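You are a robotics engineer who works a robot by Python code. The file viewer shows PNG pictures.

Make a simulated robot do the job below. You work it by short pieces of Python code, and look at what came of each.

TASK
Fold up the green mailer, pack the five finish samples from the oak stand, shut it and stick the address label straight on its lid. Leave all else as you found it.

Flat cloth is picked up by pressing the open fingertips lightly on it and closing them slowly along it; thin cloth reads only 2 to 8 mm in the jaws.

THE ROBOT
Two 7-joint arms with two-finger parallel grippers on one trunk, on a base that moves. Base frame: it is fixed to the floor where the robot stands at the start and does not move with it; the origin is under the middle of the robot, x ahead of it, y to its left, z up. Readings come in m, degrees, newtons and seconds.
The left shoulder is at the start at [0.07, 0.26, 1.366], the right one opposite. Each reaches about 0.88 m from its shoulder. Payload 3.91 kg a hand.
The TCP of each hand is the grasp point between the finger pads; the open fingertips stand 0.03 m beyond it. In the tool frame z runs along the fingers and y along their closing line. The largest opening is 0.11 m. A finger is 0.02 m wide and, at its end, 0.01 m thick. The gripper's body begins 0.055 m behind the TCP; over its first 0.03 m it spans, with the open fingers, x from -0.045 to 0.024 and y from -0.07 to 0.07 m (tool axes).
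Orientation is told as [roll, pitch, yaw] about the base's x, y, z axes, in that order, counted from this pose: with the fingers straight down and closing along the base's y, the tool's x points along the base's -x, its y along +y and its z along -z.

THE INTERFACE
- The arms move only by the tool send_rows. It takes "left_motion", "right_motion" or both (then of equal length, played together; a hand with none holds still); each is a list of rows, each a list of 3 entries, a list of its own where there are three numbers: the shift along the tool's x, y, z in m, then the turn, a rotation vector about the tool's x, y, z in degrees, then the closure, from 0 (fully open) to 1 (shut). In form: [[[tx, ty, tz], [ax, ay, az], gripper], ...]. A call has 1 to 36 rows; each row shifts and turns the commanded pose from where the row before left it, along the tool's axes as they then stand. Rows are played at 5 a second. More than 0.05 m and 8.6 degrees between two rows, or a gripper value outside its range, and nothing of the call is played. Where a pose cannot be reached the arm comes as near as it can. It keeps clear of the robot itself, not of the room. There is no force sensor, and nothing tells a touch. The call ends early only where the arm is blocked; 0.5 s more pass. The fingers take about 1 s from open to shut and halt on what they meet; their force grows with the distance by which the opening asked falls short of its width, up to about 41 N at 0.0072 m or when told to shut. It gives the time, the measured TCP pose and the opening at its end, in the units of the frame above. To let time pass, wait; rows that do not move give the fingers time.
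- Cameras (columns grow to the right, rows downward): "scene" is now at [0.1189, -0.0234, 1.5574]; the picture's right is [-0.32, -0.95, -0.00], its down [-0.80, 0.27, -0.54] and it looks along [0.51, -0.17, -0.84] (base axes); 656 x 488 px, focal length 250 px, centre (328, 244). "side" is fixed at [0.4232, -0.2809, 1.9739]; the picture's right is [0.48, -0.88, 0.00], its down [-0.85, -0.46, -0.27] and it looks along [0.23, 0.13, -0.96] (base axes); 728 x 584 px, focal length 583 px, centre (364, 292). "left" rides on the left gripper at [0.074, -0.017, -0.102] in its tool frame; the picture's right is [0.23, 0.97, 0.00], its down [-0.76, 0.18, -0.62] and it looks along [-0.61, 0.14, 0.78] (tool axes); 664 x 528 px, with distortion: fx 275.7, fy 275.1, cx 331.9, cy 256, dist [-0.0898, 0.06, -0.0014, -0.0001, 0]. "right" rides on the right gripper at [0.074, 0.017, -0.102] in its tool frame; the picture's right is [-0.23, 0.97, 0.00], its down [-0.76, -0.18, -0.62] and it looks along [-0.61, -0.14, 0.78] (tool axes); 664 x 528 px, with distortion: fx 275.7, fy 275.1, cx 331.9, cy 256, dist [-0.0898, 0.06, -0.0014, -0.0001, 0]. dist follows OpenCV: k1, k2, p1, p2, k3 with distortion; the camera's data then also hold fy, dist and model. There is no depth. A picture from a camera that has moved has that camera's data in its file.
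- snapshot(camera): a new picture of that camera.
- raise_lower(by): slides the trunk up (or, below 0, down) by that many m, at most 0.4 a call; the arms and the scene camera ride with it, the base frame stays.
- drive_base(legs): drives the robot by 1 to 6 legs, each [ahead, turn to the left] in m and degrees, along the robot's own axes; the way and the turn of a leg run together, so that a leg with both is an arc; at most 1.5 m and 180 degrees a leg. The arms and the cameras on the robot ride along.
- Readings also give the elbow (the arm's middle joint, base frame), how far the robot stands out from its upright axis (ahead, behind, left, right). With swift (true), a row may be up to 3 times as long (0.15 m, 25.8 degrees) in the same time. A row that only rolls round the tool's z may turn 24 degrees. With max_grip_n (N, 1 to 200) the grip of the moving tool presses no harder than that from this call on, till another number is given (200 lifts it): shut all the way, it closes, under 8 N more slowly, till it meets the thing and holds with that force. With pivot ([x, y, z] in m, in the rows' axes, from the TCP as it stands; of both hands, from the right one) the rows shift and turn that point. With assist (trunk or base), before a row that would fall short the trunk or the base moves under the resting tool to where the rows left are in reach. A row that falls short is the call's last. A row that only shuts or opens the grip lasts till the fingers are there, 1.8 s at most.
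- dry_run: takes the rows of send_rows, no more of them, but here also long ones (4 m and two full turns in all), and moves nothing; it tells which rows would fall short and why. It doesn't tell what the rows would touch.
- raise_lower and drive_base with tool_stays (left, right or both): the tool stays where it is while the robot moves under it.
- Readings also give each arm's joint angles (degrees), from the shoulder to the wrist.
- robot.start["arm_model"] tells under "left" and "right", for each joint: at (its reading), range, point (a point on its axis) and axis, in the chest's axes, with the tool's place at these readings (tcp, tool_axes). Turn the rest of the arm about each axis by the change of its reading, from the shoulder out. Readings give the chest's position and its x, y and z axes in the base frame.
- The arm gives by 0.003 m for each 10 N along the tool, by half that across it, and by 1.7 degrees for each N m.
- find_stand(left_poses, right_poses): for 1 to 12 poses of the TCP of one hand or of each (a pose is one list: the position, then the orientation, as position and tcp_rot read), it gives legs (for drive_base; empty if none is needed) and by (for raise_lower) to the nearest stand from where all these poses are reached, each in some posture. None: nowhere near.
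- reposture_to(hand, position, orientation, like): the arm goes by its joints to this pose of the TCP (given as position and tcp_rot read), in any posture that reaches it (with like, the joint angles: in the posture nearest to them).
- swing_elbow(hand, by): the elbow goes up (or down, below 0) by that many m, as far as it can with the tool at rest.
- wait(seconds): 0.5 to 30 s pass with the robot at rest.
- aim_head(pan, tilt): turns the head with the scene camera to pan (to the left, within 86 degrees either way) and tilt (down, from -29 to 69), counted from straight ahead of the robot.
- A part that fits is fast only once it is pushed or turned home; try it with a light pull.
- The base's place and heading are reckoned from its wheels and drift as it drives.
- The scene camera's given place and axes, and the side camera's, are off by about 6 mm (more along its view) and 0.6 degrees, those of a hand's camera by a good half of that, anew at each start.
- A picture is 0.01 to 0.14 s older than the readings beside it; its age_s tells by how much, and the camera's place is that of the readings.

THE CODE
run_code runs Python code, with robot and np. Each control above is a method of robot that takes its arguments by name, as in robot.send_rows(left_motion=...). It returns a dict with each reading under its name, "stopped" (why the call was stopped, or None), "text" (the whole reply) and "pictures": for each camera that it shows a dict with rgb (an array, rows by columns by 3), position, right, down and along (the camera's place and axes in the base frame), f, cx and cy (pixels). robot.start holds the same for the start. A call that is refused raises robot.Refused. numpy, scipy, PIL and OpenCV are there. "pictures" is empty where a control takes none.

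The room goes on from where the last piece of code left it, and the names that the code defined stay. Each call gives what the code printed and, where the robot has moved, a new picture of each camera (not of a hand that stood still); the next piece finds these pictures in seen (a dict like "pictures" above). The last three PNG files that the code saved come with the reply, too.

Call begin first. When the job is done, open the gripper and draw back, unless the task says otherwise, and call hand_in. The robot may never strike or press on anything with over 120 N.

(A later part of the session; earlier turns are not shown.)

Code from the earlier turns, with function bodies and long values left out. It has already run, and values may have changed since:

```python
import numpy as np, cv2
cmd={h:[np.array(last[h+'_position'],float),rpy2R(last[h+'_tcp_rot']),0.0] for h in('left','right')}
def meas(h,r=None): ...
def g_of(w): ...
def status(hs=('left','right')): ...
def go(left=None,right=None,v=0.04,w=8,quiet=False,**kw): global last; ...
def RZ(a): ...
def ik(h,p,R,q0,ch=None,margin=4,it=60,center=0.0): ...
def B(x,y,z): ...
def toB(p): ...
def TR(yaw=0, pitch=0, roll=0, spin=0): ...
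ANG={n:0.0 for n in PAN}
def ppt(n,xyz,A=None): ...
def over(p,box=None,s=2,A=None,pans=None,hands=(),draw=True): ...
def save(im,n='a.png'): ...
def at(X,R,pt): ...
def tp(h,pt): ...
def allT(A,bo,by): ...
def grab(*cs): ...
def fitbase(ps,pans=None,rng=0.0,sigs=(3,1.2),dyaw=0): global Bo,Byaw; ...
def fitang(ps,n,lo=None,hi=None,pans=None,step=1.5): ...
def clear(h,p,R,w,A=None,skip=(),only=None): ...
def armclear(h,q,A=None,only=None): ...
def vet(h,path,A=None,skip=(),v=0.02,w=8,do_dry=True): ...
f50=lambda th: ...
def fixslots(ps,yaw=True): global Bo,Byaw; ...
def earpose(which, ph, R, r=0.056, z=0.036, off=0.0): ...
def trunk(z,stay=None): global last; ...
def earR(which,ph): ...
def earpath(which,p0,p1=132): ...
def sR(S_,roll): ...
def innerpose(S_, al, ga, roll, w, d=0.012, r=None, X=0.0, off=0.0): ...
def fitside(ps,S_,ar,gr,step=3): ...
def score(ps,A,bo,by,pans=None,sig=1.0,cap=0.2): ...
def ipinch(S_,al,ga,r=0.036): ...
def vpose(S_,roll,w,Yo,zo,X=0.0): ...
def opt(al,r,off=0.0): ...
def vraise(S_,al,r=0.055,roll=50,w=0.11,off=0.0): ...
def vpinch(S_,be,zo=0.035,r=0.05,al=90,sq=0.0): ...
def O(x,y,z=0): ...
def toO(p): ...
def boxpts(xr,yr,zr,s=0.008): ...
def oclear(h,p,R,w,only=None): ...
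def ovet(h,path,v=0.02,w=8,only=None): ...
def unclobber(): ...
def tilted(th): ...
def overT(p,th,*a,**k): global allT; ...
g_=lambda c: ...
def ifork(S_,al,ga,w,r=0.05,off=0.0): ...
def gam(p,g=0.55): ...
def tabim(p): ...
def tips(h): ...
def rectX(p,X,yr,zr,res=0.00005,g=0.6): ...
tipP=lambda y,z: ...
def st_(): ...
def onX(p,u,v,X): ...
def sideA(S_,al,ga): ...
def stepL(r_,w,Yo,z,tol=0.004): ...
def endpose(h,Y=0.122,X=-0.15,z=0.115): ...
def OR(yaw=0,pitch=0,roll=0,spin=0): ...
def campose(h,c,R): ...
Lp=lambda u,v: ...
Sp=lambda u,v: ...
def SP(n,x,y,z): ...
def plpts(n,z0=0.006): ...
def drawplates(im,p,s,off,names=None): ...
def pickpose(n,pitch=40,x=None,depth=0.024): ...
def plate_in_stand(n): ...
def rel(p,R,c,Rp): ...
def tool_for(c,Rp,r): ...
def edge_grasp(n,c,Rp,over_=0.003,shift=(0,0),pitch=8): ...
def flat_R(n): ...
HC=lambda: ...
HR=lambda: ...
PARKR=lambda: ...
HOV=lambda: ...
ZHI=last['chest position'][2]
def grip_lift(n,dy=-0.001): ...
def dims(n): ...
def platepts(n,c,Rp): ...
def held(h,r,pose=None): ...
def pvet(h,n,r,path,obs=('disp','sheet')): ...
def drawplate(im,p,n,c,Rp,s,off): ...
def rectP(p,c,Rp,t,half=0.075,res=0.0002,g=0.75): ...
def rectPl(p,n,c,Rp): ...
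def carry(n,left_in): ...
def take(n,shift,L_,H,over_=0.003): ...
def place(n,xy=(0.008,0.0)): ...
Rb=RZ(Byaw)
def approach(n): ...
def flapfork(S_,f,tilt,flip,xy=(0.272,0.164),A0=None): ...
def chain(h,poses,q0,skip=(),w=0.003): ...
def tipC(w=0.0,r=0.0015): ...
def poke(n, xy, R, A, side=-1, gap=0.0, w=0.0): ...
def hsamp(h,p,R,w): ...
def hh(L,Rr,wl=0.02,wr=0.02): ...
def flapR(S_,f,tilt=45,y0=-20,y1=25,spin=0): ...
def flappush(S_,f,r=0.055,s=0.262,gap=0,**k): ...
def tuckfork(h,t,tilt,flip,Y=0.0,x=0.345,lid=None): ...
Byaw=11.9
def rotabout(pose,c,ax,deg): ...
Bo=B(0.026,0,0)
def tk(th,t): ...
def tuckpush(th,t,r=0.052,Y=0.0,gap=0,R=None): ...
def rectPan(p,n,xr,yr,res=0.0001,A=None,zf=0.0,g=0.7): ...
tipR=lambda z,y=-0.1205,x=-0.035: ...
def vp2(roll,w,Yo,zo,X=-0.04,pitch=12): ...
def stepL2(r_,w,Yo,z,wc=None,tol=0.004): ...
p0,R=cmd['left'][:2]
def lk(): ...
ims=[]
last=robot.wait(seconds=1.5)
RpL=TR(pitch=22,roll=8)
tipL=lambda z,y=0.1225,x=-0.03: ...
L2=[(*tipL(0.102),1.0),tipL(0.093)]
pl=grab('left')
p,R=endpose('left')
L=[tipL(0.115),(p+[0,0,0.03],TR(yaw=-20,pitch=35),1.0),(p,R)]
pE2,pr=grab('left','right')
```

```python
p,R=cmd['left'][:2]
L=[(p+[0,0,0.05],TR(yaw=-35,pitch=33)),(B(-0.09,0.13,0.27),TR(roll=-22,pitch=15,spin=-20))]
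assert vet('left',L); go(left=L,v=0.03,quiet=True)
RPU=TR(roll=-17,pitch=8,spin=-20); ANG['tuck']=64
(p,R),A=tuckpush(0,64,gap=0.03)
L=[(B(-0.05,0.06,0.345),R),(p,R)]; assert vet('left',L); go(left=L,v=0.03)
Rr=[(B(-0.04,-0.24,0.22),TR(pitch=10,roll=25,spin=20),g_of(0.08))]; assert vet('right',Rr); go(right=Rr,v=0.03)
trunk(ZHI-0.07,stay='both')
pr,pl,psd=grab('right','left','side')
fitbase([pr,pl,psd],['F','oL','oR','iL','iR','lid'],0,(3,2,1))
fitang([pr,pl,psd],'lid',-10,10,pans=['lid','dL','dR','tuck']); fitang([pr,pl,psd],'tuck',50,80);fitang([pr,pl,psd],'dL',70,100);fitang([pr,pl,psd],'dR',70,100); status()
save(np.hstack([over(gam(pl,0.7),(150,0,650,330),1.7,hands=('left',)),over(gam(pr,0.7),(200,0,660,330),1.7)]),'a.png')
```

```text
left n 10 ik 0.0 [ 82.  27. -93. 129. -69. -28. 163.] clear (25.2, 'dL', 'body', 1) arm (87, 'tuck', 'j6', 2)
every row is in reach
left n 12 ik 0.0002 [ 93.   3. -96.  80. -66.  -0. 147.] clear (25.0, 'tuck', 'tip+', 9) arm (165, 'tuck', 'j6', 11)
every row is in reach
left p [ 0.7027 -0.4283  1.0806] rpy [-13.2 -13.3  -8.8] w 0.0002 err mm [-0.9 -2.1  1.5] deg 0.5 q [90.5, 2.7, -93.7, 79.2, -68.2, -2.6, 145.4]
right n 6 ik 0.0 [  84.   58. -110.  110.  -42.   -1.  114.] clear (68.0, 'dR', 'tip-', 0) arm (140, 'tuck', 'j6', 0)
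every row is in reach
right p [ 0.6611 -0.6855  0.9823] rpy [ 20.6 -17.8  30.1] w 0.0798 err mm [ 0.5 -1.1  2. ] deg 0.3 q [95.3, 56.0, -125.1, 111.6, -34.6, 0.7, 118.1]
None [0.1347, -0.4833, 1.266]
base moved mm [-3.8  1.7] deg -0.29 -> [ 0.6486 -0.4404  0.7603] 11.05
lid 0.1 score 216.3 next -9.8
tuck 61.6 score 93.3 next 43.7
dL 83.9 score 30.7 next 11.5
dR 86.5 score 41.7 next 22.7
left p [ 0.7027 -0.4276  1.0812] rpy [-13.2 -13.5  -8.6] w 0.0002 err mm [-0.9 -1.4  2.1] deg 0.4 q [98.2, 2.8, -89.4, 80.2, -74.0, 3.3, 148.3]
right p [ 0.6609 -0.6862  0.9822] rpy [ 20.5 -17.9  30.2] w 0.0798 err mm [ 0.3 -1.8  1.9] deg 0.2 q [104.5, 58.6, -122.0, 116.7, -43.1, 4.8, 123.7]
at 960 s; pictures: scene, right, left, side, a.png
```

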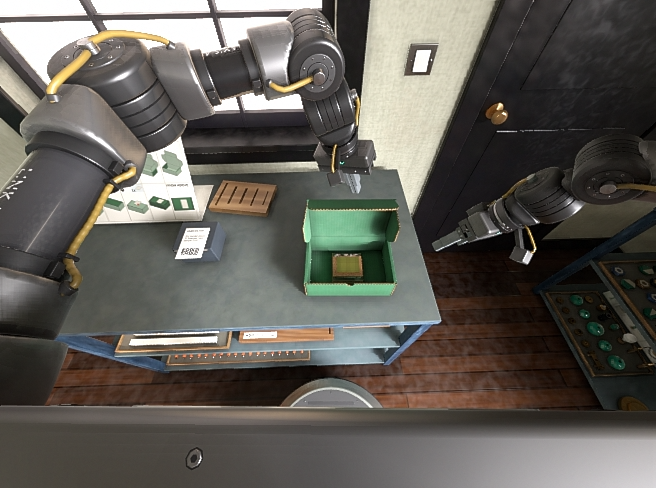

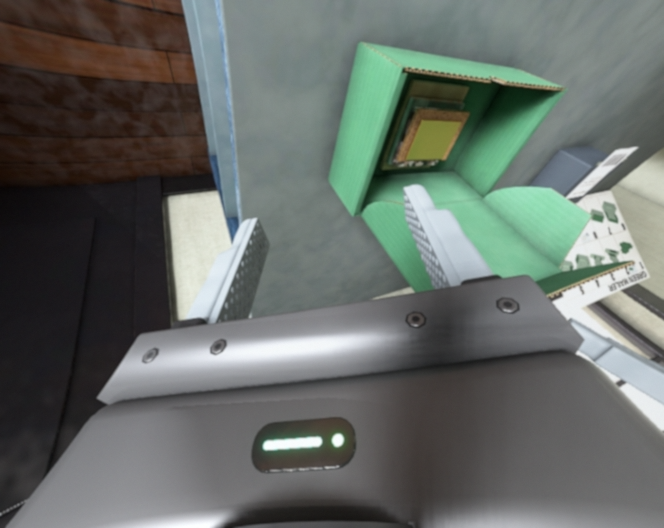

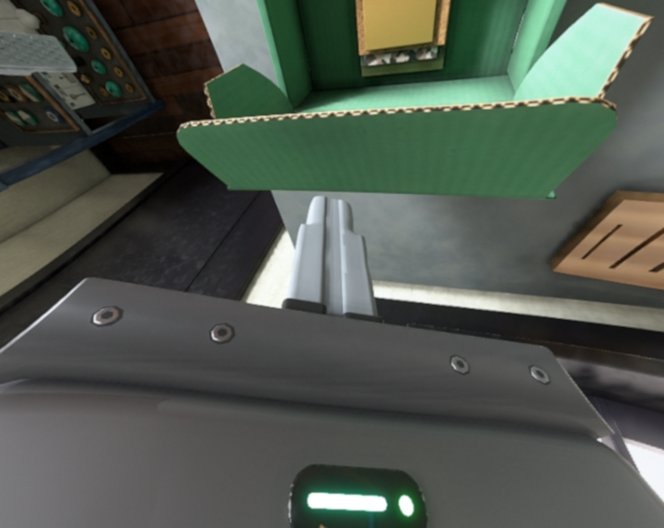

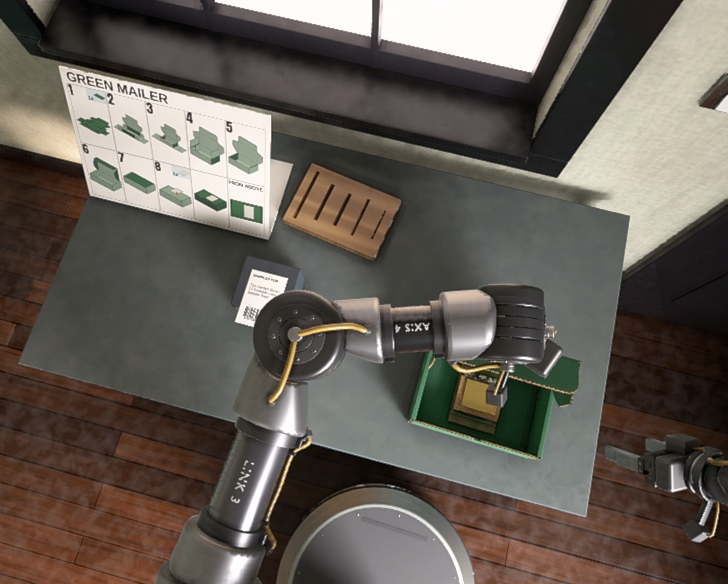

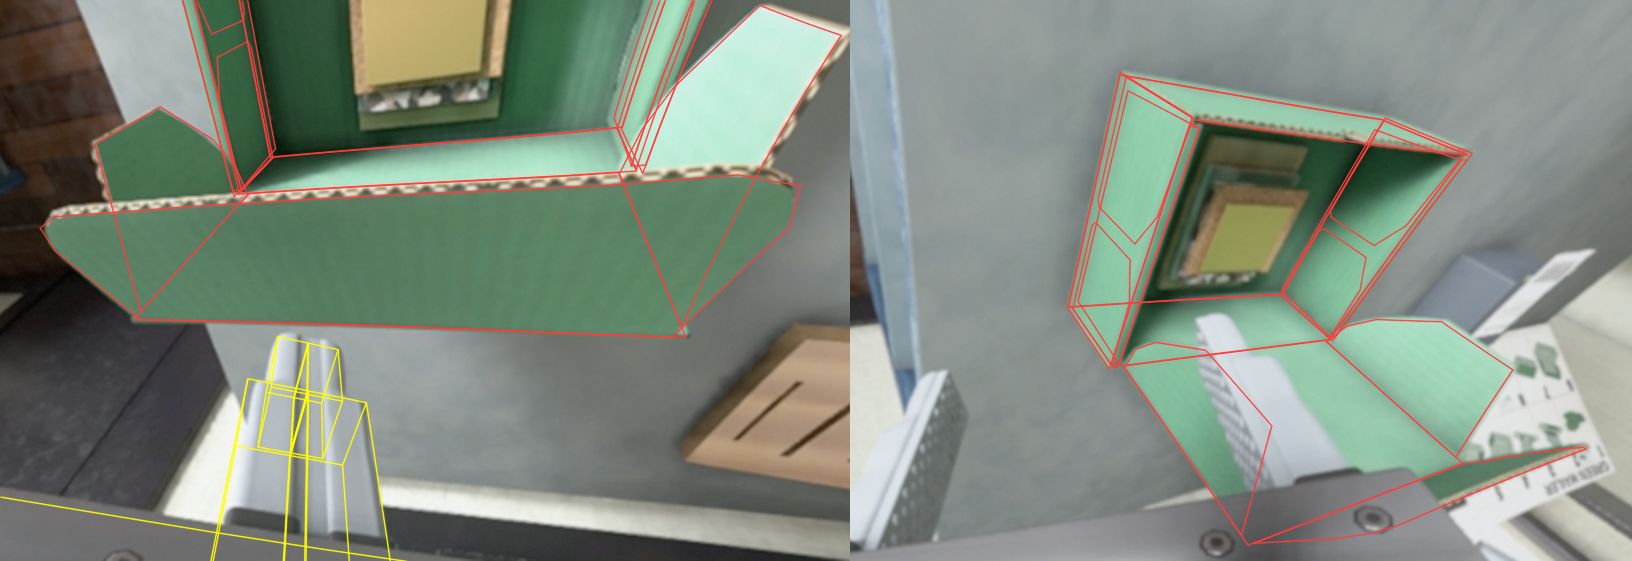

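```python
RC=0.050
path=[tuckpush(0,63,r=RC,gap=0.008)[0]]+[tuckpush(a,b,r=RC)[0] for a,b in((0,63),(6,64),(12,65.5),(17,66.5),(22,67.5),(26,68))]
assert vet('left',path,skip=('tuck','lid','dL','dR'))
go(left=path,v=0.008)
pr,pl,psd=grab('right','left','side'); ANG.update(lid=26,tuck=68)
def fitall(ps,dl=8,dt=8,base=True):
    if base: fitbase(ps,['F','oL','oR','iL','iR'],0,(2,1))
    fitang(ps,'lid',ANG['lid']-dl,ANG['lid']+dl,pans=['lid','dL','dR']); fitang(ps,'tuck',ANG['tuck']-dt,ANG['tuck']+dt)
fitall([pr,pl,psd]); fitang([pr,pl,psd],'dL',70,100);fitang([pr,pl,psd],'dR',70,100)
save(np.hstack([over(gam(pl,0.7),(100,0,660,330),1.6),over(gam(pr,0.7),(280,20,660,330),528/310)]),'a.png')
```

```text
left n 10 ik 0.0 [ 94.   4. -96. 103. -68.  -8. 167.] clear (27.0, 'tuck', 'body', 9) arm (114, 'tuck', 'j6', 9)
every row is in reach
left p [ 0.6098 -0.4456  1.0119] rpy [-13.2 -13.6  -8.6] w 0.0002 err mm [0.1 0.3 0.6] deg 0.4 q [92.1, 4.6, -93.4, 103.0, -70.6, -9.2, 166.5]
base moved mm [0.3 0.4] deg 0.12 -> [ 0.6488 -0.4399  0.7603] 11.17
lid 24.0 score 144.9 next 25.1
tuck 72.0 score 98.5 next 54.9
dL 83.9 score 18.0 next 2.6
dR 82.0 score 42.9 next 32.9
at 964 s; pictures: scene, left, side, a.png
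```

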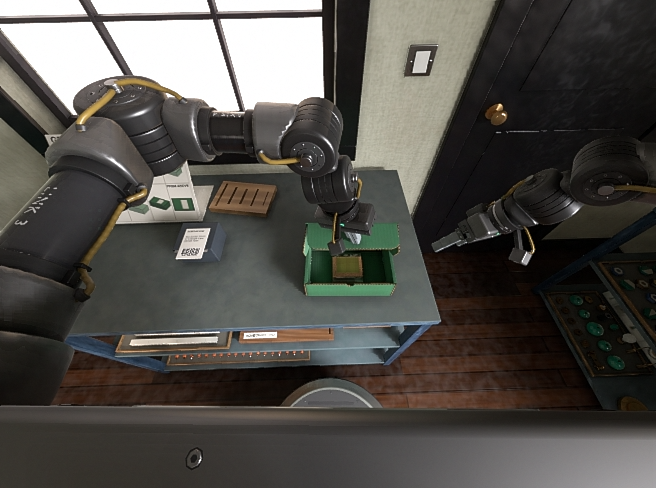

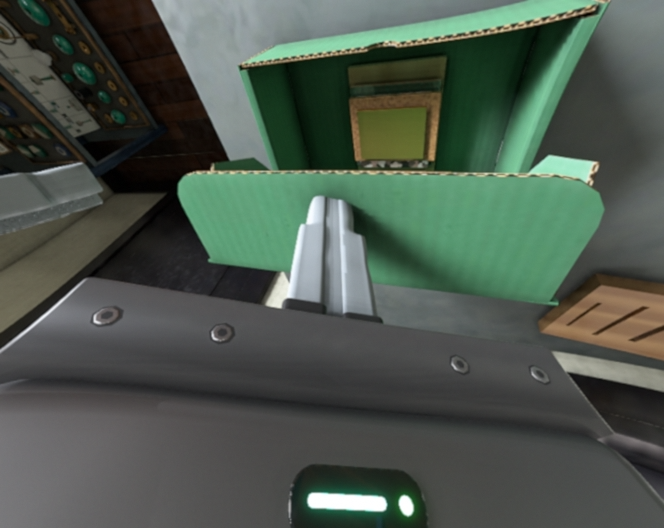

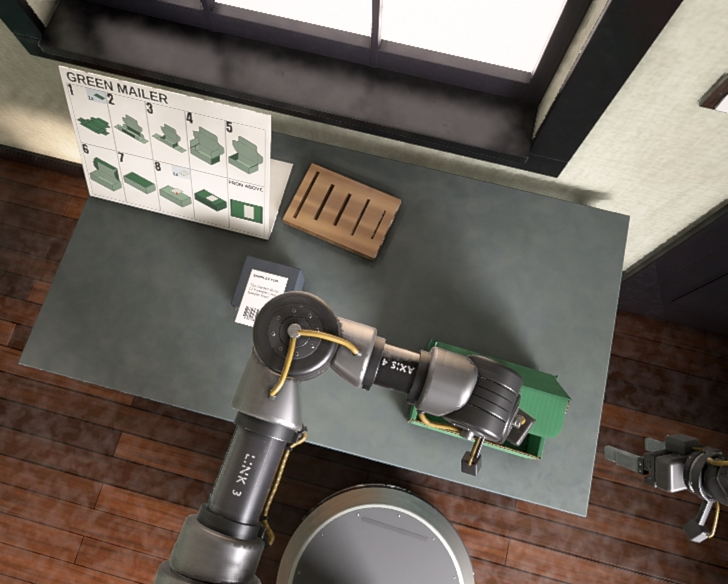

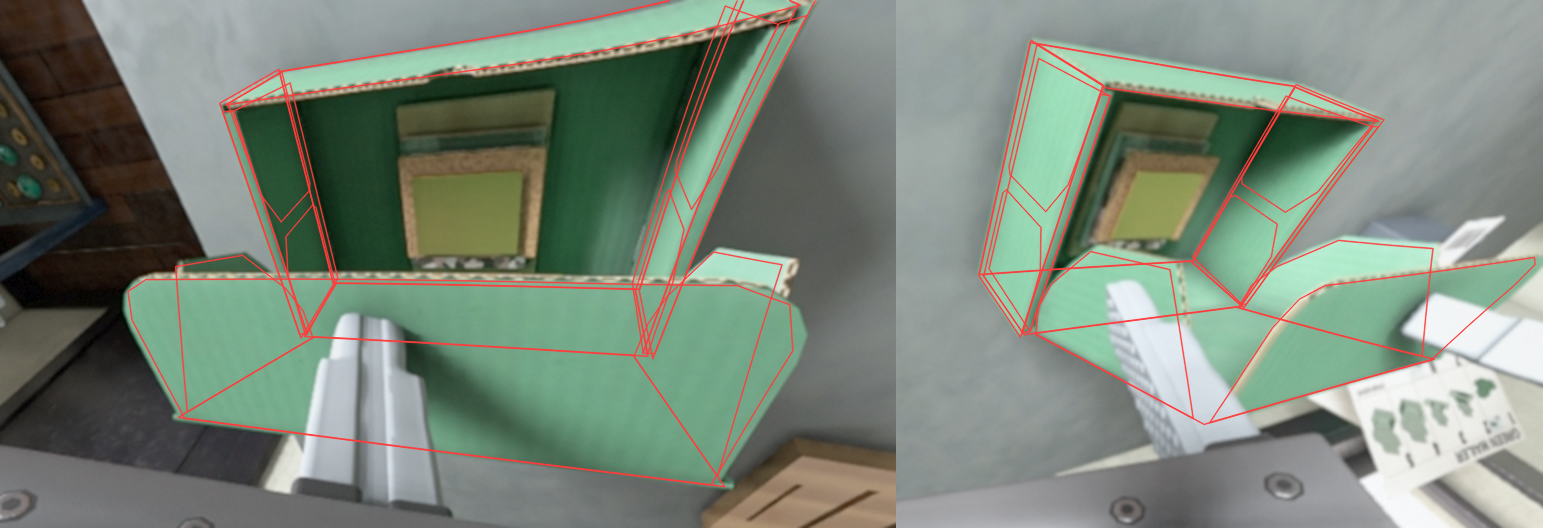

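```python
ANG['dR']=86
def contact():
    p,R=meas('left'); Rt,tt=allT(ANG,Bo,Byaw)['tuck']; C=((tipC()@R.T+p)-tt)@Rt; i=C[:,2].argmax(); return 'r %.1f Y %.1f gap %.1f'%((C[i,0]-0.3167)*1000,C[i,1]*1000,-C[i,2]*1000)
print(contact())
seq=[(28,72,-26),(33,73.5,-32),(38,75,-38),(42,76,-42),(46,77,-45)]
path=[tuckpush(a,b,r=0.052,R=TR(roll=-17,pitch=8,spin=s))[0] for a,b,s in seq]
RPU=TR(roll=-17,pitch=8,spin=-45)
assert vet('left',path,skip=('tuck','lid','dL','dR'))
go(left=path,v=0.008)
pr,pl,psd=grab('right','left','side'); ANG.update(lid=45,tuck=78)
fitall([pr,pl,psd]); print(contact())
save(np.hstack([over(gam(pl,0.7),(100,0,660,330),1.6),over(gam(pr,0.7),(280,20,660,330),528/310)]),'a.png')
```

```text
r 58.5 Y 4.6 gap 0.7
left n 5 ik 0.0 [  89.    3. -102.  110.  -64.  -18.  148.] clear (14.6, 'tuck', 'body', 4) arm (101, 'tuck', 'j6', 4)
every row is in reach
left p [ 0.5588 -0.452   0.9507] rpy [ -6.3 -17.8 -34.2] w 0.0002 err mm [-1.6 -0.5 -0.1] deg 0.2 q [88.5, 3.4, -100.0, 111.1, -66.6, -17.6, 148.8]
base moved mm [-0.7  0.1] deg 0.17 -> [ 0.6481 -0.44    0.7603] 11.34
lid 40.0 score 2.4 next -4.0
tuck 73.0 score 2.6 next 0.3
r 77.3 Y 9.8 gap -13.9
at 967 s; pictures: scene, left, side, a.png
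```

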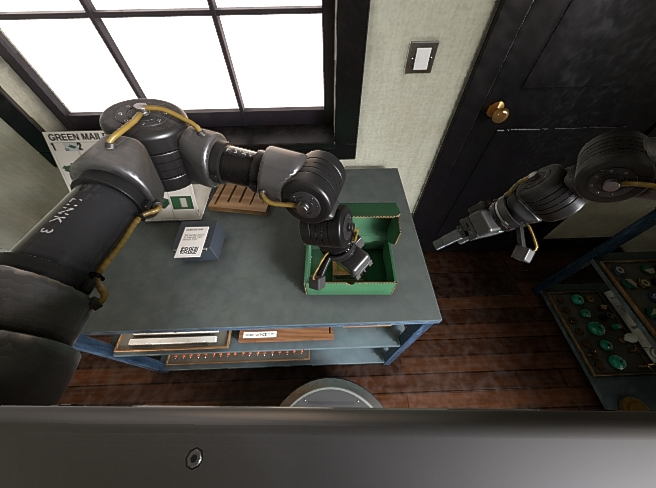

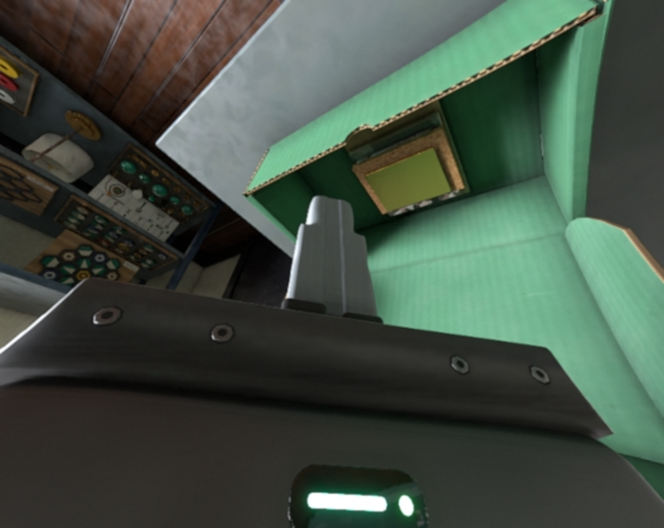

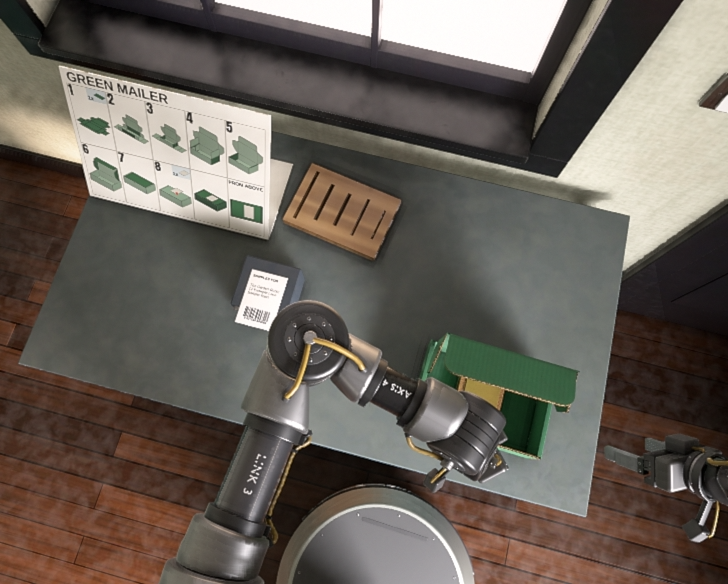

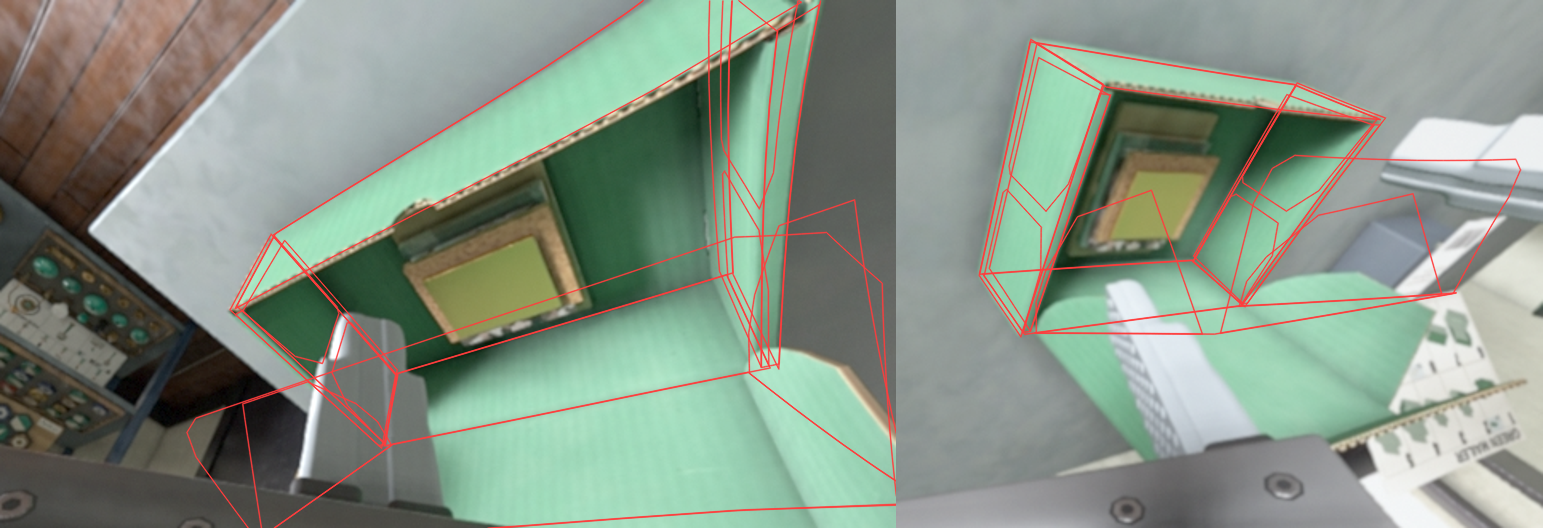

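```python
ANG.update(lid=11,tuck=62); fitall([pr,pl,psd],dl=10,dt=14); fitang([pr,pl,psd],'dL',70,100);fitang([pr,pl,psd],'dR',70,100)
TILT=14
def outer(n,x,A,gap=0,Y=0.0): return ppt(n,(x,Y,-gap),A)
def vtool(Pr,yv,w,tilt=None):
    # rear (+X) finger's pad edge at Pr; yv: unit vector from the front finger to the rear one
    a=np.radians(TILT if tilt is None else tilt); Yb=RZ(Byaw)@np.array([0,1.,0]); z0=np.cross(Yb,yv); z=z0*np.cos(a)-Yb*np.sin(a); R=np.array([np.cross(yv,z),yv,z]).T
    return at(Pr-z0*0.008*np.sin(a),R,(0,w/2,0.03)),R,g_of(w)
def lidpush(th,rr=0.035,pitch=0,w=0.11,gap=0.0,t=None):
    A={**ANG,'lid':th,**({'tuck':t} if t else {})}; yv=RZ(Byaw)@np.array([np.cos(np.radians(pitch)),0,np.sin(np.radians(pitch))])
    return vtool(outer('lid',0.3167-rr,A,gap),yv,w),A
def vblock(th,t,rf=0.05,rr=0.04,gf=0.0,gr=0.0):
    A={**ANG,'lid':th,'tuck':t}; Pf=outer('tuck',0.3167+rf,A,gf); Pr=outer('lid',0.3167-rr,A,gr); w=np.linalg.norm(Pr-Pf)
    return vtool(Pr,(Pr-Pf)/w,w),A
def vchain(P,q0=None,skip=()):
    q=np.array(last['left_joint angles'] if q0 is None else q0,float)
    for (p,R,g),A in P:
        q,e=ik('left',p,R,q,it=60,center=4); w=0.11*(1-g); y=RZ(Byaw).T@R[:,1]
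        print('th %.0f t %.0f w %.0f pitch %.0f'%(A['lid'],A['tuck'],w*1000,np.degrees(np.arctan2(y[2],y[0]))),round(e,4),np.round(q).astype(int).tolist(),clear('left',p,R,w,A,skip)[:3],armclear('left',q,A)[0])
P=[lidpush(a,rr=r_,pitch=pt_) for a,r_,pt_ in((11,0.025,-10),(22,0.028,-10),(33,0.032,-8),(44,0.036,-6),(50,0.04,-4))]+[vblock(a,b) for a,b in((50,62),(50,75),(50,90),(52,104),(60,105),(67,104))]
vchain(P); print(np.round(RZ(Byaw).T@P[0][0][1],2))
```

```text
base moved mm [ 0.  -0.4] deg -0.02 -> [ 0.6482 -0.4404  0.7603] 11.31
lid 5.5 score 85.1 next -8.2
tuck 58.5 score 60.6 next 48.0
dL 83.5 score 31.3 next 16.9
dR 85.4 score 24.1 next 21.9
th 11 t 58 w 110 pitch -10 0.0 [100, -1, -107, 78, -62, 25, 85] [(0.9, 'lid', 'tip+'), (8.9, 'tuck', 'tip+'), (9.3, 'lid', 'fing+')] (116, 'tuck', 'j6')
th 22 t 58 w 110 pitch -10 0.0 [99, 1, -106, 84, -61, 21, 89] [(0.3, 'lid', 'tip+'), (13.6, 'lid', 'fing+'), (14.6, 'tuck', 'tip+')] (128, 'tuck', 'j6')
th 33 t 58 w 110 pitch -8 0.0 [97, 2, -105, 90, -61, 15, 93] [(-0.0, 'lid', 'tip+'), (14.5, 'tuck', 'tip-'), (16.8, 'lid', 'fing+')] (130, 'lid', 'j6')
th 44 t 58 w 110 pitch -6 0.0 [94, 2, -105, 95, -61, 8, 95] [(0.2, 'lid', 'tip+'), (10.9, 'tuck', 'tip-'), (19.7, 'lid', 'fing+')] (130, 'lid', 'j6')
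th 50 t 58 w 110 pitch -4 0.0 [93, 2, -105, 97, -61, 3, 96] [(0.7, 'lid', 'tip+'), (9.2, 'tuck', 'tip-'), (20.8, 'lid', 'fing+')] (129, 'lid', 'j6')
th 50 t 62 w 79 pitch -5 0.0 [92, 2, -105, 92, -61, 7, 92] [(-0.4, 'tuck', 'tip-'), (0.7, 'lid', 'tip+'), (21.1, 'lid', 'fing+')] (129, 'lid', 'j6')
th 50 t 75 w 73 pitch 2 0.0 [92, 2, -105, 98, -61, -4, 95] [(-0.3, 'tuck', 'tip-'), (0.8, 'lid', 'tip+'), (18.9, 'lid', 'fing+')] (124, 'lid', 'j6')
th 50 t 90 w 66 pitch 11 0.0 [91, 2, -106, 103, -62, -16, 98] [(-0.3, 'tuck', 'tip-'), (0.9, 'lid', 'tip+'), (16.2, 'lid', 'fing+')] (120, 'lid', 'j6')
th 52 t 104 w 58 pitch 22 0.0 [90, -1, -108, 108, -65, -30, 103] [(-0.3, 'tuck', 'tip-'), (0.9, 'lid', 'tip+'), (12.9, 'lid', 'fing+')] (117, 'lid', 'j6')
th 60 t 105 w 57 pitch 30 0.0 [87, -4, -112, 110, -69, -44, 110] [(-0.3, 'tuck', 'tip-'), (0.9, 'lid', 'tip+'), (12.7, 'lid', 'fing+')] (116, 'lid', 'j6')
th 67 t 104 w 58 pitch 37 0.0 [84, -8, -116, 110, -74, -53, 116] [(-0.3, 'tuck', 'tip-'), (0.9, 'lid', 'tip+'), (5.5, 'F', 'tip-')] (117, 'lid', 'j6')
[[-0.04  0.98 -0.17]
 [ 0.97  0.   -0.24]
 [-0.24 -0.17 -0.96]]
at 967 s; pictures: none, as the robot has not moved
```

```python
ANG['tuck']=61
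(p,R,g),A=lidpush(5.5,rr=0.025,pitch=-10,gap=0.012)
L=[(B(-0.10,0.02,0.25),TR(roll=-17,pitch=8,spin=-60),1.0),(B(-0.06,0.02,0.33),TR(roll=-15,pitch=0,spin=-80),0.0),(p+[0,0,0.07],R,0.0),(p,R,g)]
assert vet('left',L); go(left=L,v=0.025)
Rv=TR(yaw=8,pitch=45); pv=campose('right',B(-0.20,-0.02,0.17),Rv)
print(toB(pv[0]+Rv@[0,0,0.03]))
Rr=[(B(-0.10,-0.12,0.18),TR(yaw=15,pitch=35),1.0),pv]
print(vet('right',Rr),hh(lidpush(30,rr=0.03,pitch=-8)[0],pv,0.11,0.0))
```

```text
left n 18 ik 0.0 [ 101.   -3. -112.   71.  -59.   31.   82.] clear (12.0, 'lid', 'tip+', 17) arm (102, 'tuck', 'j6', 0)
every row is in reach
left p [ 0.6771 -0.4292  1.0135] rpy [-10.1 -14.  -76.4] w 0.11 err mm [-2.1 -2.4  0.8] deg 0.3 q [97.5, -2.2, -104.6, 69.4, -67.0, 25.3, 77.5]
[-0.0534 -0.0166  0.129 ]
right n 14 ik 0.0361 [ 59.  22. -91. 125. -80. -77. 168.] clear (45.4, 'F', 'tip+', 13) arm (102, 'tuck', 'j5', 13)
right hand would fall short: row 4, 5, 6, 7 (row 4: joint 3, 7 at its end (1 is at the shoulder); short by 0.012 m and 3.0 degrees; another posture of the arm reaches the last pose; with assist the robot looks for a place from which the rows are in reach)
False 0
at 970 s; pictures: scene, left, side
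```

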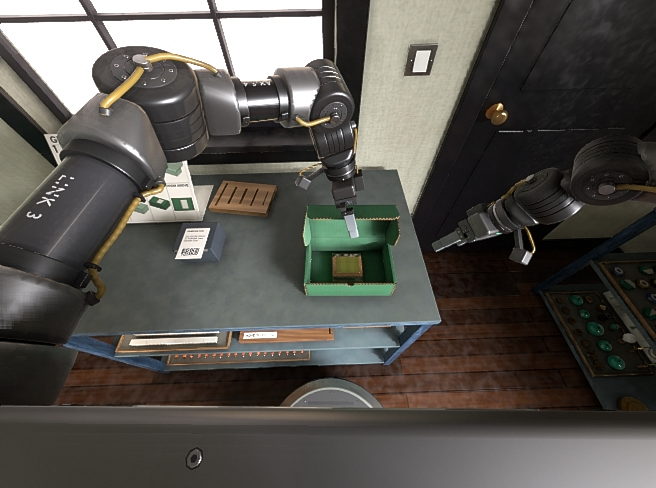

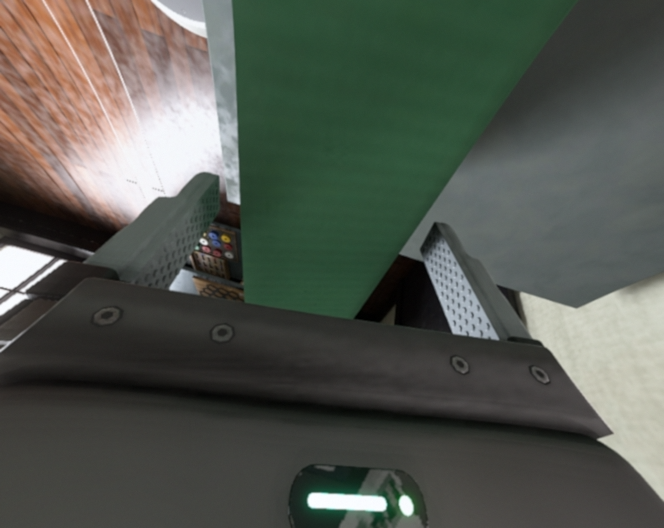

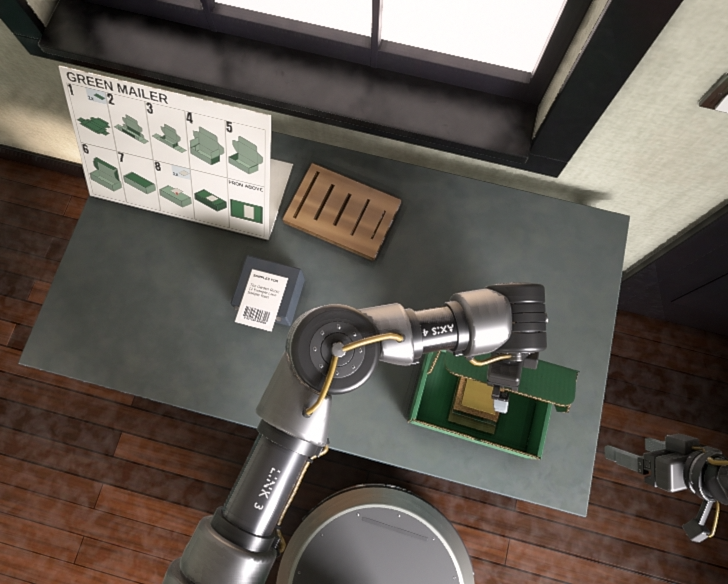

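```python
pv=endpose('right',Y=0.145,X=-0.19,z=0.135); print(toB(pv[0]+pv[1]@[0,0,0.03]))
Rr=[(pv[0]+[0,0,0.03],TR(yaw=30,pitch=35),1.0),pv]
assert vet('right',Rr); print(hh(lidpush(35,rr=0.03,pitch=-8)[0],pv,0.11,0.0),clear('right',*pv,0,{**ANG,'lid':36})[:2])
go(right=Rr,v=0.03)
def LP(a): return lidpush(a,rr=np.interp(a,[5,50],[0.025,0.04]),pitch=np.interp(a,[22,50],[-10,-4]))[0]
ims=[]
def lkR():
    pr,psd=grab('right','side'); fitbase([pr,psd],['F','oL','oR','iL','iR'],0,(2,1)); fitang([pr,psd],'lid',ANG['lid']-8,ANG['lid']+5,pans=['lid','dL','dR','tuck'])
    ims.append(over(gam(pr,0.7),(150,100,550,300),3,draw=False)); return pr
go(left=[LP(a) for a in(5.5,10,14,18,22)],v=0.007,quiet=True); ANG['lid']=22; lkR()
go(left=[LP(a) for a in(25,28)],v=0.005,quiet=True); ANG['lid']=28; lkR()
save(np.vstack(ims),'a.png')
```

```text
[-0.0569 -0.0726  0.1199]
right n 12 ik 0.0 [ 34.  49. -82. 130.   8. -50.  52.] clear (34.0, 'F', 'tip+', 11) arm (121, 'tuck', 'j6', 7)
every row is in reach
55 [(9.3, 'tuck', 'block'), (20.9, 'tuck', 'body')]
right p [ 0.5879 -0.5416  0.8987] rpy [  0.1 -54.9  46.3] w 0.0 err mm [-1.8 -1.1  1.3] deg 0.1 q [48.2, 49.3, -102.0, 130.0, 19.9, -50.7, 54.0]
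base moved mm [1.  0.6] deg -0.27 -> [ 0.649  -0.4396  0.7603] 11.04
lid 22.2 score 100.0 next None
base moved mm [-3.1  0.3] deg 0.05 -> [ 0.6459 -0.44    0.7603] 11.09
lid 25.6 score 91.5 next None
at 976 s; pictures: scene, right, left, side, a.png
```

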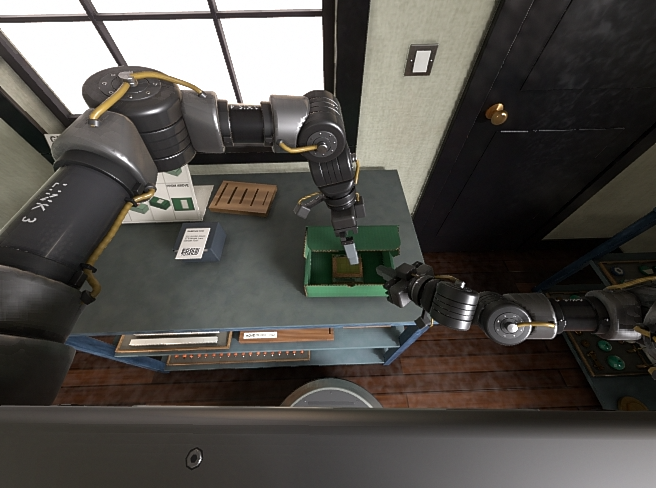

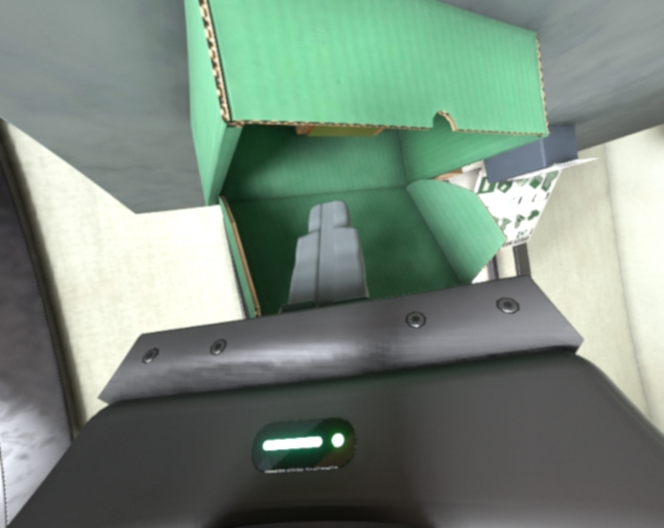

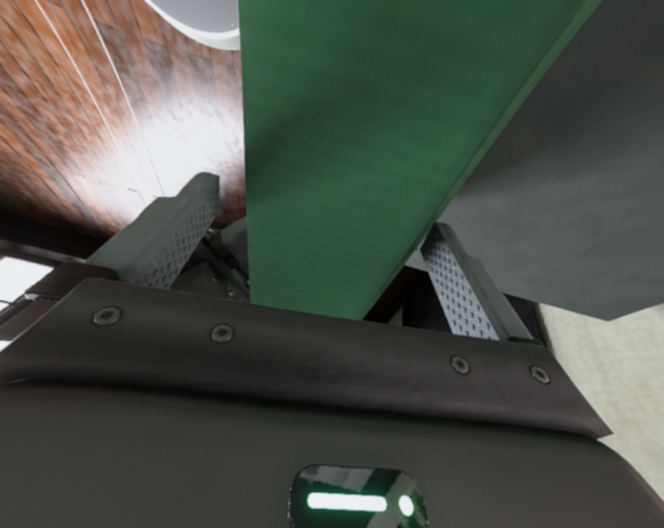

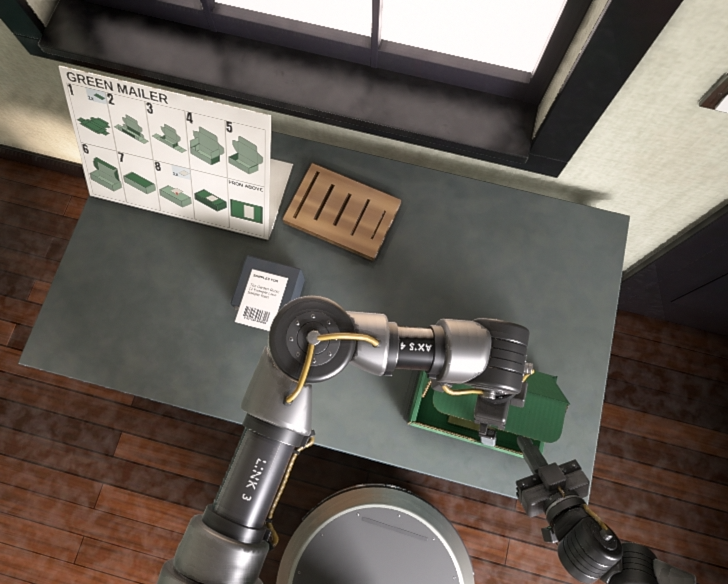

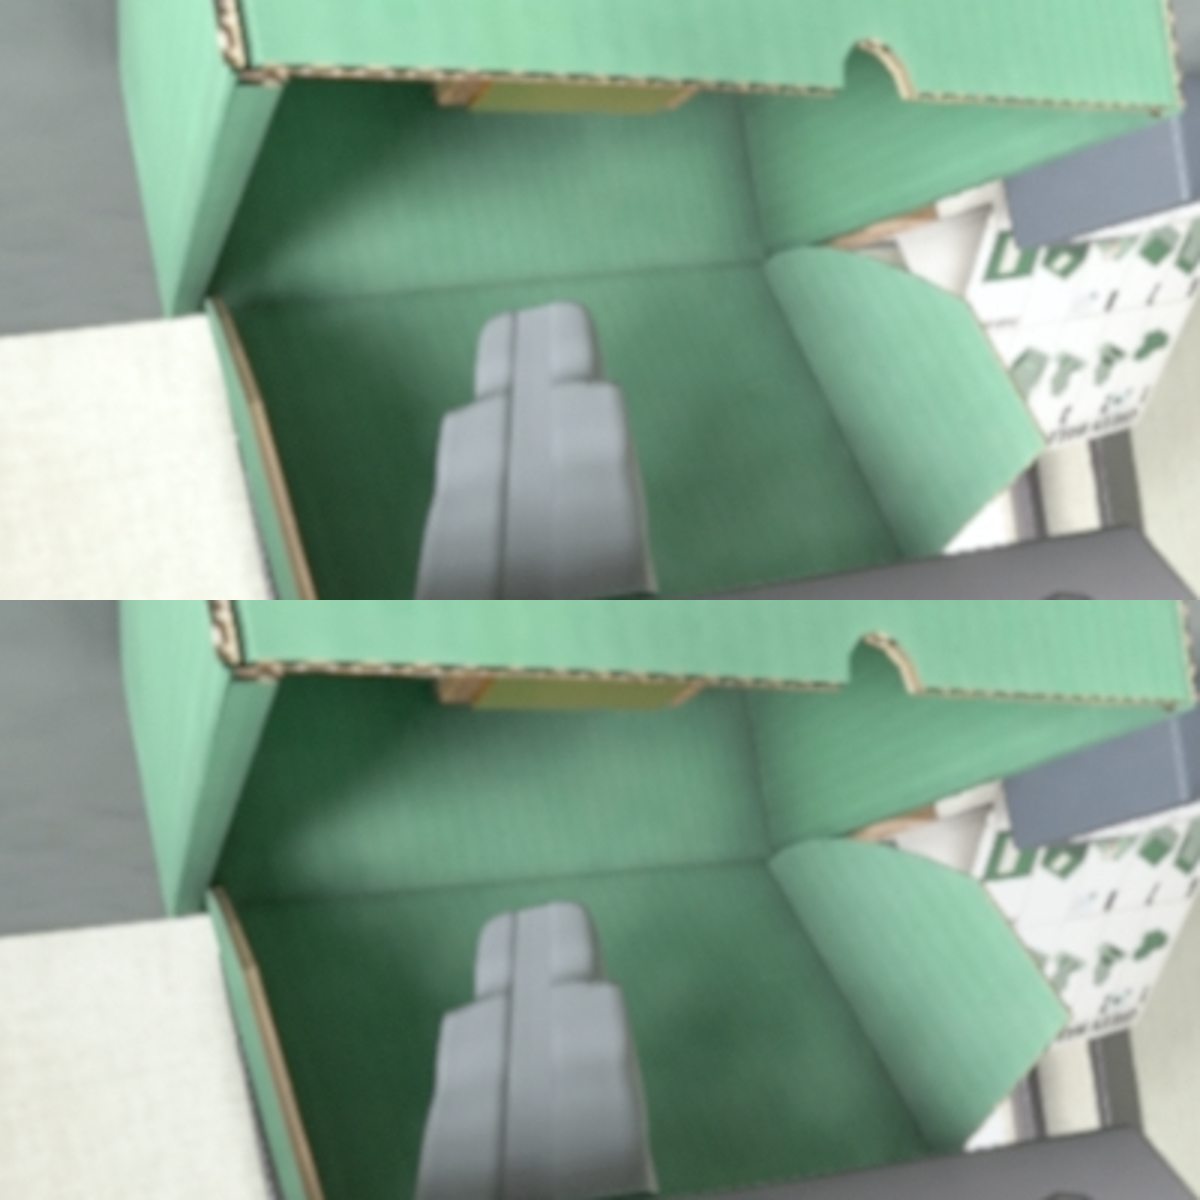

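```python
go(left=[LP(a) for a in(20,14,8)]+[lidpush(5,rr=0.025,pitch=-10,gap=0.008)[0]],v=0.012,quiet=True)
p,R=cmd['left'][:2]
K_=dict(spin=-55,tilt=55)
ANG['lid']=8.5
pr,psd=grab('right','side'); fitbase([pr,psd],['F','oL','oR','iL','iR'],0,(2,1)); fitang([pr,psd],'lid',0,16,pans=['lid','dL','dR']); fitang([pr,psd],'tuck',50,75)
for S_,h in(('L','left'),('R','right')):
    P=[flappush(S_,f,s=0.255,**K_) for f in np.arange(80,141,10)]
    print(chain(h,P,last[h+'_joint angles'],skip=('d'+S_,),w=0),min(clear(h,*x[0],0,x[1],only=['d'+S_])[0] for x in P))
    o='right' if h=='left' else 'left'; T_=tuckfork(o,ANG['tuck'],35,1 if o=='right' else -1,Y=0.035)
    print(chain(o,[T_],last[o+'_joint angles'],skip=('tuck',),w=0.03), hh(P[-1][0],T_[0]) if h=='left' else hh(T_[0],P[-1][0]))
```

```text
base moved mm [-0.1  0.2] deg 0.11 -> [ 0.6458 -0.4398  0.7603] 11.2
lid 11.6 score 58.5 next 15.6
tuck 56.8 score 31.7 next 28.4
(np.float64(0.0), (5.6, 'tuck', 'block', 6), (79, 'tuck', 'j6', 6), array([ 61.,  43., -81., 102., -35.,   7.,  91.]), array([ 48.,  35., -65., 110., -39., -21., 100.]), array([109.,  58.,  66.,  33.,  45.,  94.,  72.])) (0.2, 'dL', 'tip-')
(np.float64(0.0), (13.2, 'tuck', 'body', 0), (86, 'tuck', 'j6', 0), array([ 52.,  46., -90., 129.,  18., -44., -22.]), array([ 52.,  46., -90., 129.,  18., -44., -22.]), array([118.,  69.,  57.,  15.,  66.,  71., 150.])) 104
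(np.float64(0.0), (5.6, 'tuck', 'block', 6), (79, 'tuck', 'j6', 6), array([ 71.,  54., -96.,  98., -27.,  22.,  88.]), array([ 50.,  50., -69., 110., -34.,  -7.,  97.]), array([99., 73., 51., 34., 50., 93., 75.])) (0.1, 'dR', 'tip+')
(np.float64(0.0109), (13.2, 'tuck', 'body', 0), (93, 'tuck', 'j6', 0), array([ 101.,  -15., -143.,  123.,  -80.,  -91.,  147.]), array([ 101.,  -15., -143.,  123.,  -80.,  -91.,  147.]), array([69.,  8.,  4., 21.,  4., 24., 25.])) 104
at 978 s; pictures: scene, left, side
```

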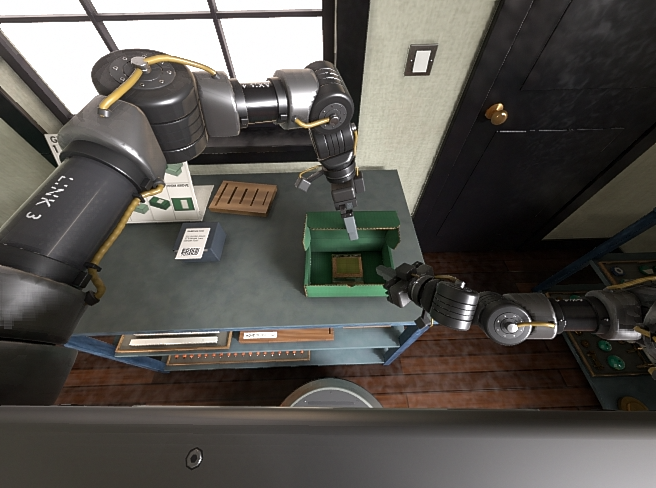

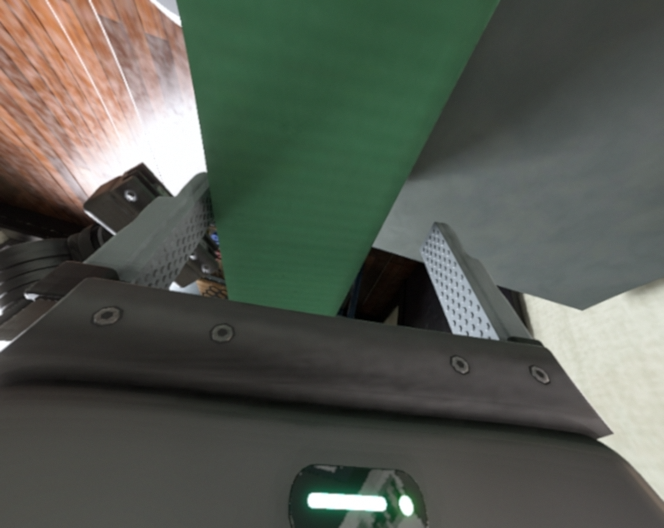

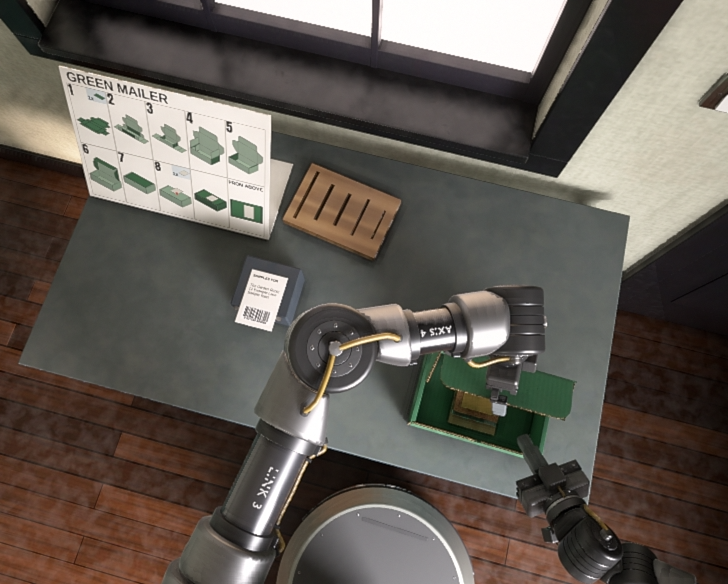

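```python
p,R=cmd['left'][:2]
L=[(p+[0,0,0.06],R),(B(0.0,0.14,0.33),TR(roll=-30,spin=-70),1.0),(B(-0.01,0.24,0.24),flapR('L',80,tilt=55,spin=-55))]
assert vet('left',L); go(left=L,v=0.03)
pr,pl,psd=grab('right','left','side'); fitall([pr,pl,psd],dl=5,dt=8)
for tilt in(55,65):
    for spin in(-30,-55,-80):
        for y1 in(25,10):
            P=[flappush('L',f,s=0.245,tilt=tilt,spin=spin,y1=y1) for f in np.arange(80,141,10)]
            c=chain('left',P,last['left_joint angles'],skip=('dL',),w=0); print(tilt,spin,y1,c[:3],c[5].min(),min(clear('left',*x[0],0,x[1],only=['dL'])[0] for x in P))
save(np.hstack([over(gam(pl,0.7),(100,0,560,330),1.8),over(psd,(380,270,640,480),594/210)]),'a.png')
```

```text
left n 17 ik 0.0 [ 73.  58. -88. 111. -34.  15.  97.] clear (7.6, 'tuck', 'tip-', 0) arm (144, 'tuck', 'j6', 0)
every row is in reach
left p [ 0.5883 -0.2077  1.0005] rpy [-38.6 -42.4 -20.9] w 0.0 err mm [-1.1 -1.4  0.2] deg 0.6 q [72.1, 57.8, -86.0, 111.5, -35.3, 14.8, 96.4]
base moved mm [ 0.5 -1.1] deg 0.21 -> [ 0.6465 -0.4408  0.7603] 11.41
lid 11.9 score 157.9 next None
tuck 62.6 score 68.1 next 53.1
55 -30 25 (np.float64(0.0), (-5.0, 'tuck', 'body', 6), (78, 'tuck', 'j6', 6)) 34.0 (0.1, 'dL', 'tip-')
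55 -30 10 (np.float64(0.0), (-3.1, 'tuck', 'body', 6), (83, 'tuck', 'j6', 6)) 38.0 (0.0, 'dL', 'tip-')
55 -55 25 (np.float64(0.0), (7.5, 'tuck', 'block', 6), (76, 'tuck', 'j6', 6)) 34.0 (0.2, 'dL', 'tip-')
55 -55 10 (np.float64(0.0), (5.9, 'tuck', 'block', 6), (81, 'tuck', 'j6', 6)) 42.0 (0.1, 'dL', 'tip-')
55 -80 25 (np.float64(0.0), (9.7, 'tuck', 'block', 6), (76, 'tuck', 'j6', 6)) 34.0 (0.1, 'dL', 'tip-')
55 -80 10 (np.float64(0.0), (10.5, 'tuck', 'block', 6), (82, 'tuck', 'j6', 6)) 42.0 (0.1, 'dL', 'tip-')
65 -30 25 (np.float64(0.0), (6.3, 'tuck', 'body', 6), (93, 'tuck', 'j6', 6)) 36.0 (0.0, 'dL', 'tip-')
65 -30 10 (np.float64(0.0), (9.5, 'tuck', 'body', 6), (97, 'tuck', 'j6', 6)) 45.0 (0.1, 'dL', 'tip-')
65 -55 25 (np.float64(0.0), (22.4, 'tuck', 'block', 6), (91, 'tuck', 'j6', 6)) 36.0 (0.2, 'dL', 'tip-')
65 -55 10 (np.float64(0.0), (21.7, 'tuck', 'block', 6), (96, 'tuck', 'j6', 6)) 45.0 (0.3, 'dL', 'tip+')
65 -80 25 (np.float64(0.0), (24.7, 'tuck', 'block', 6), (92, 'tuck', 'j6', 6)) 36.0 (0.2, 'dL', 'tip-')
65 -80 10 (np.float64(0.0), (26.0, 'tuck', 'block', 6), (97, 'tuck', 'j6', 6)) 45.0 (0.4, 'dL', 'tip-')
at 981 s; pictures: scene, left, side, a.png
```

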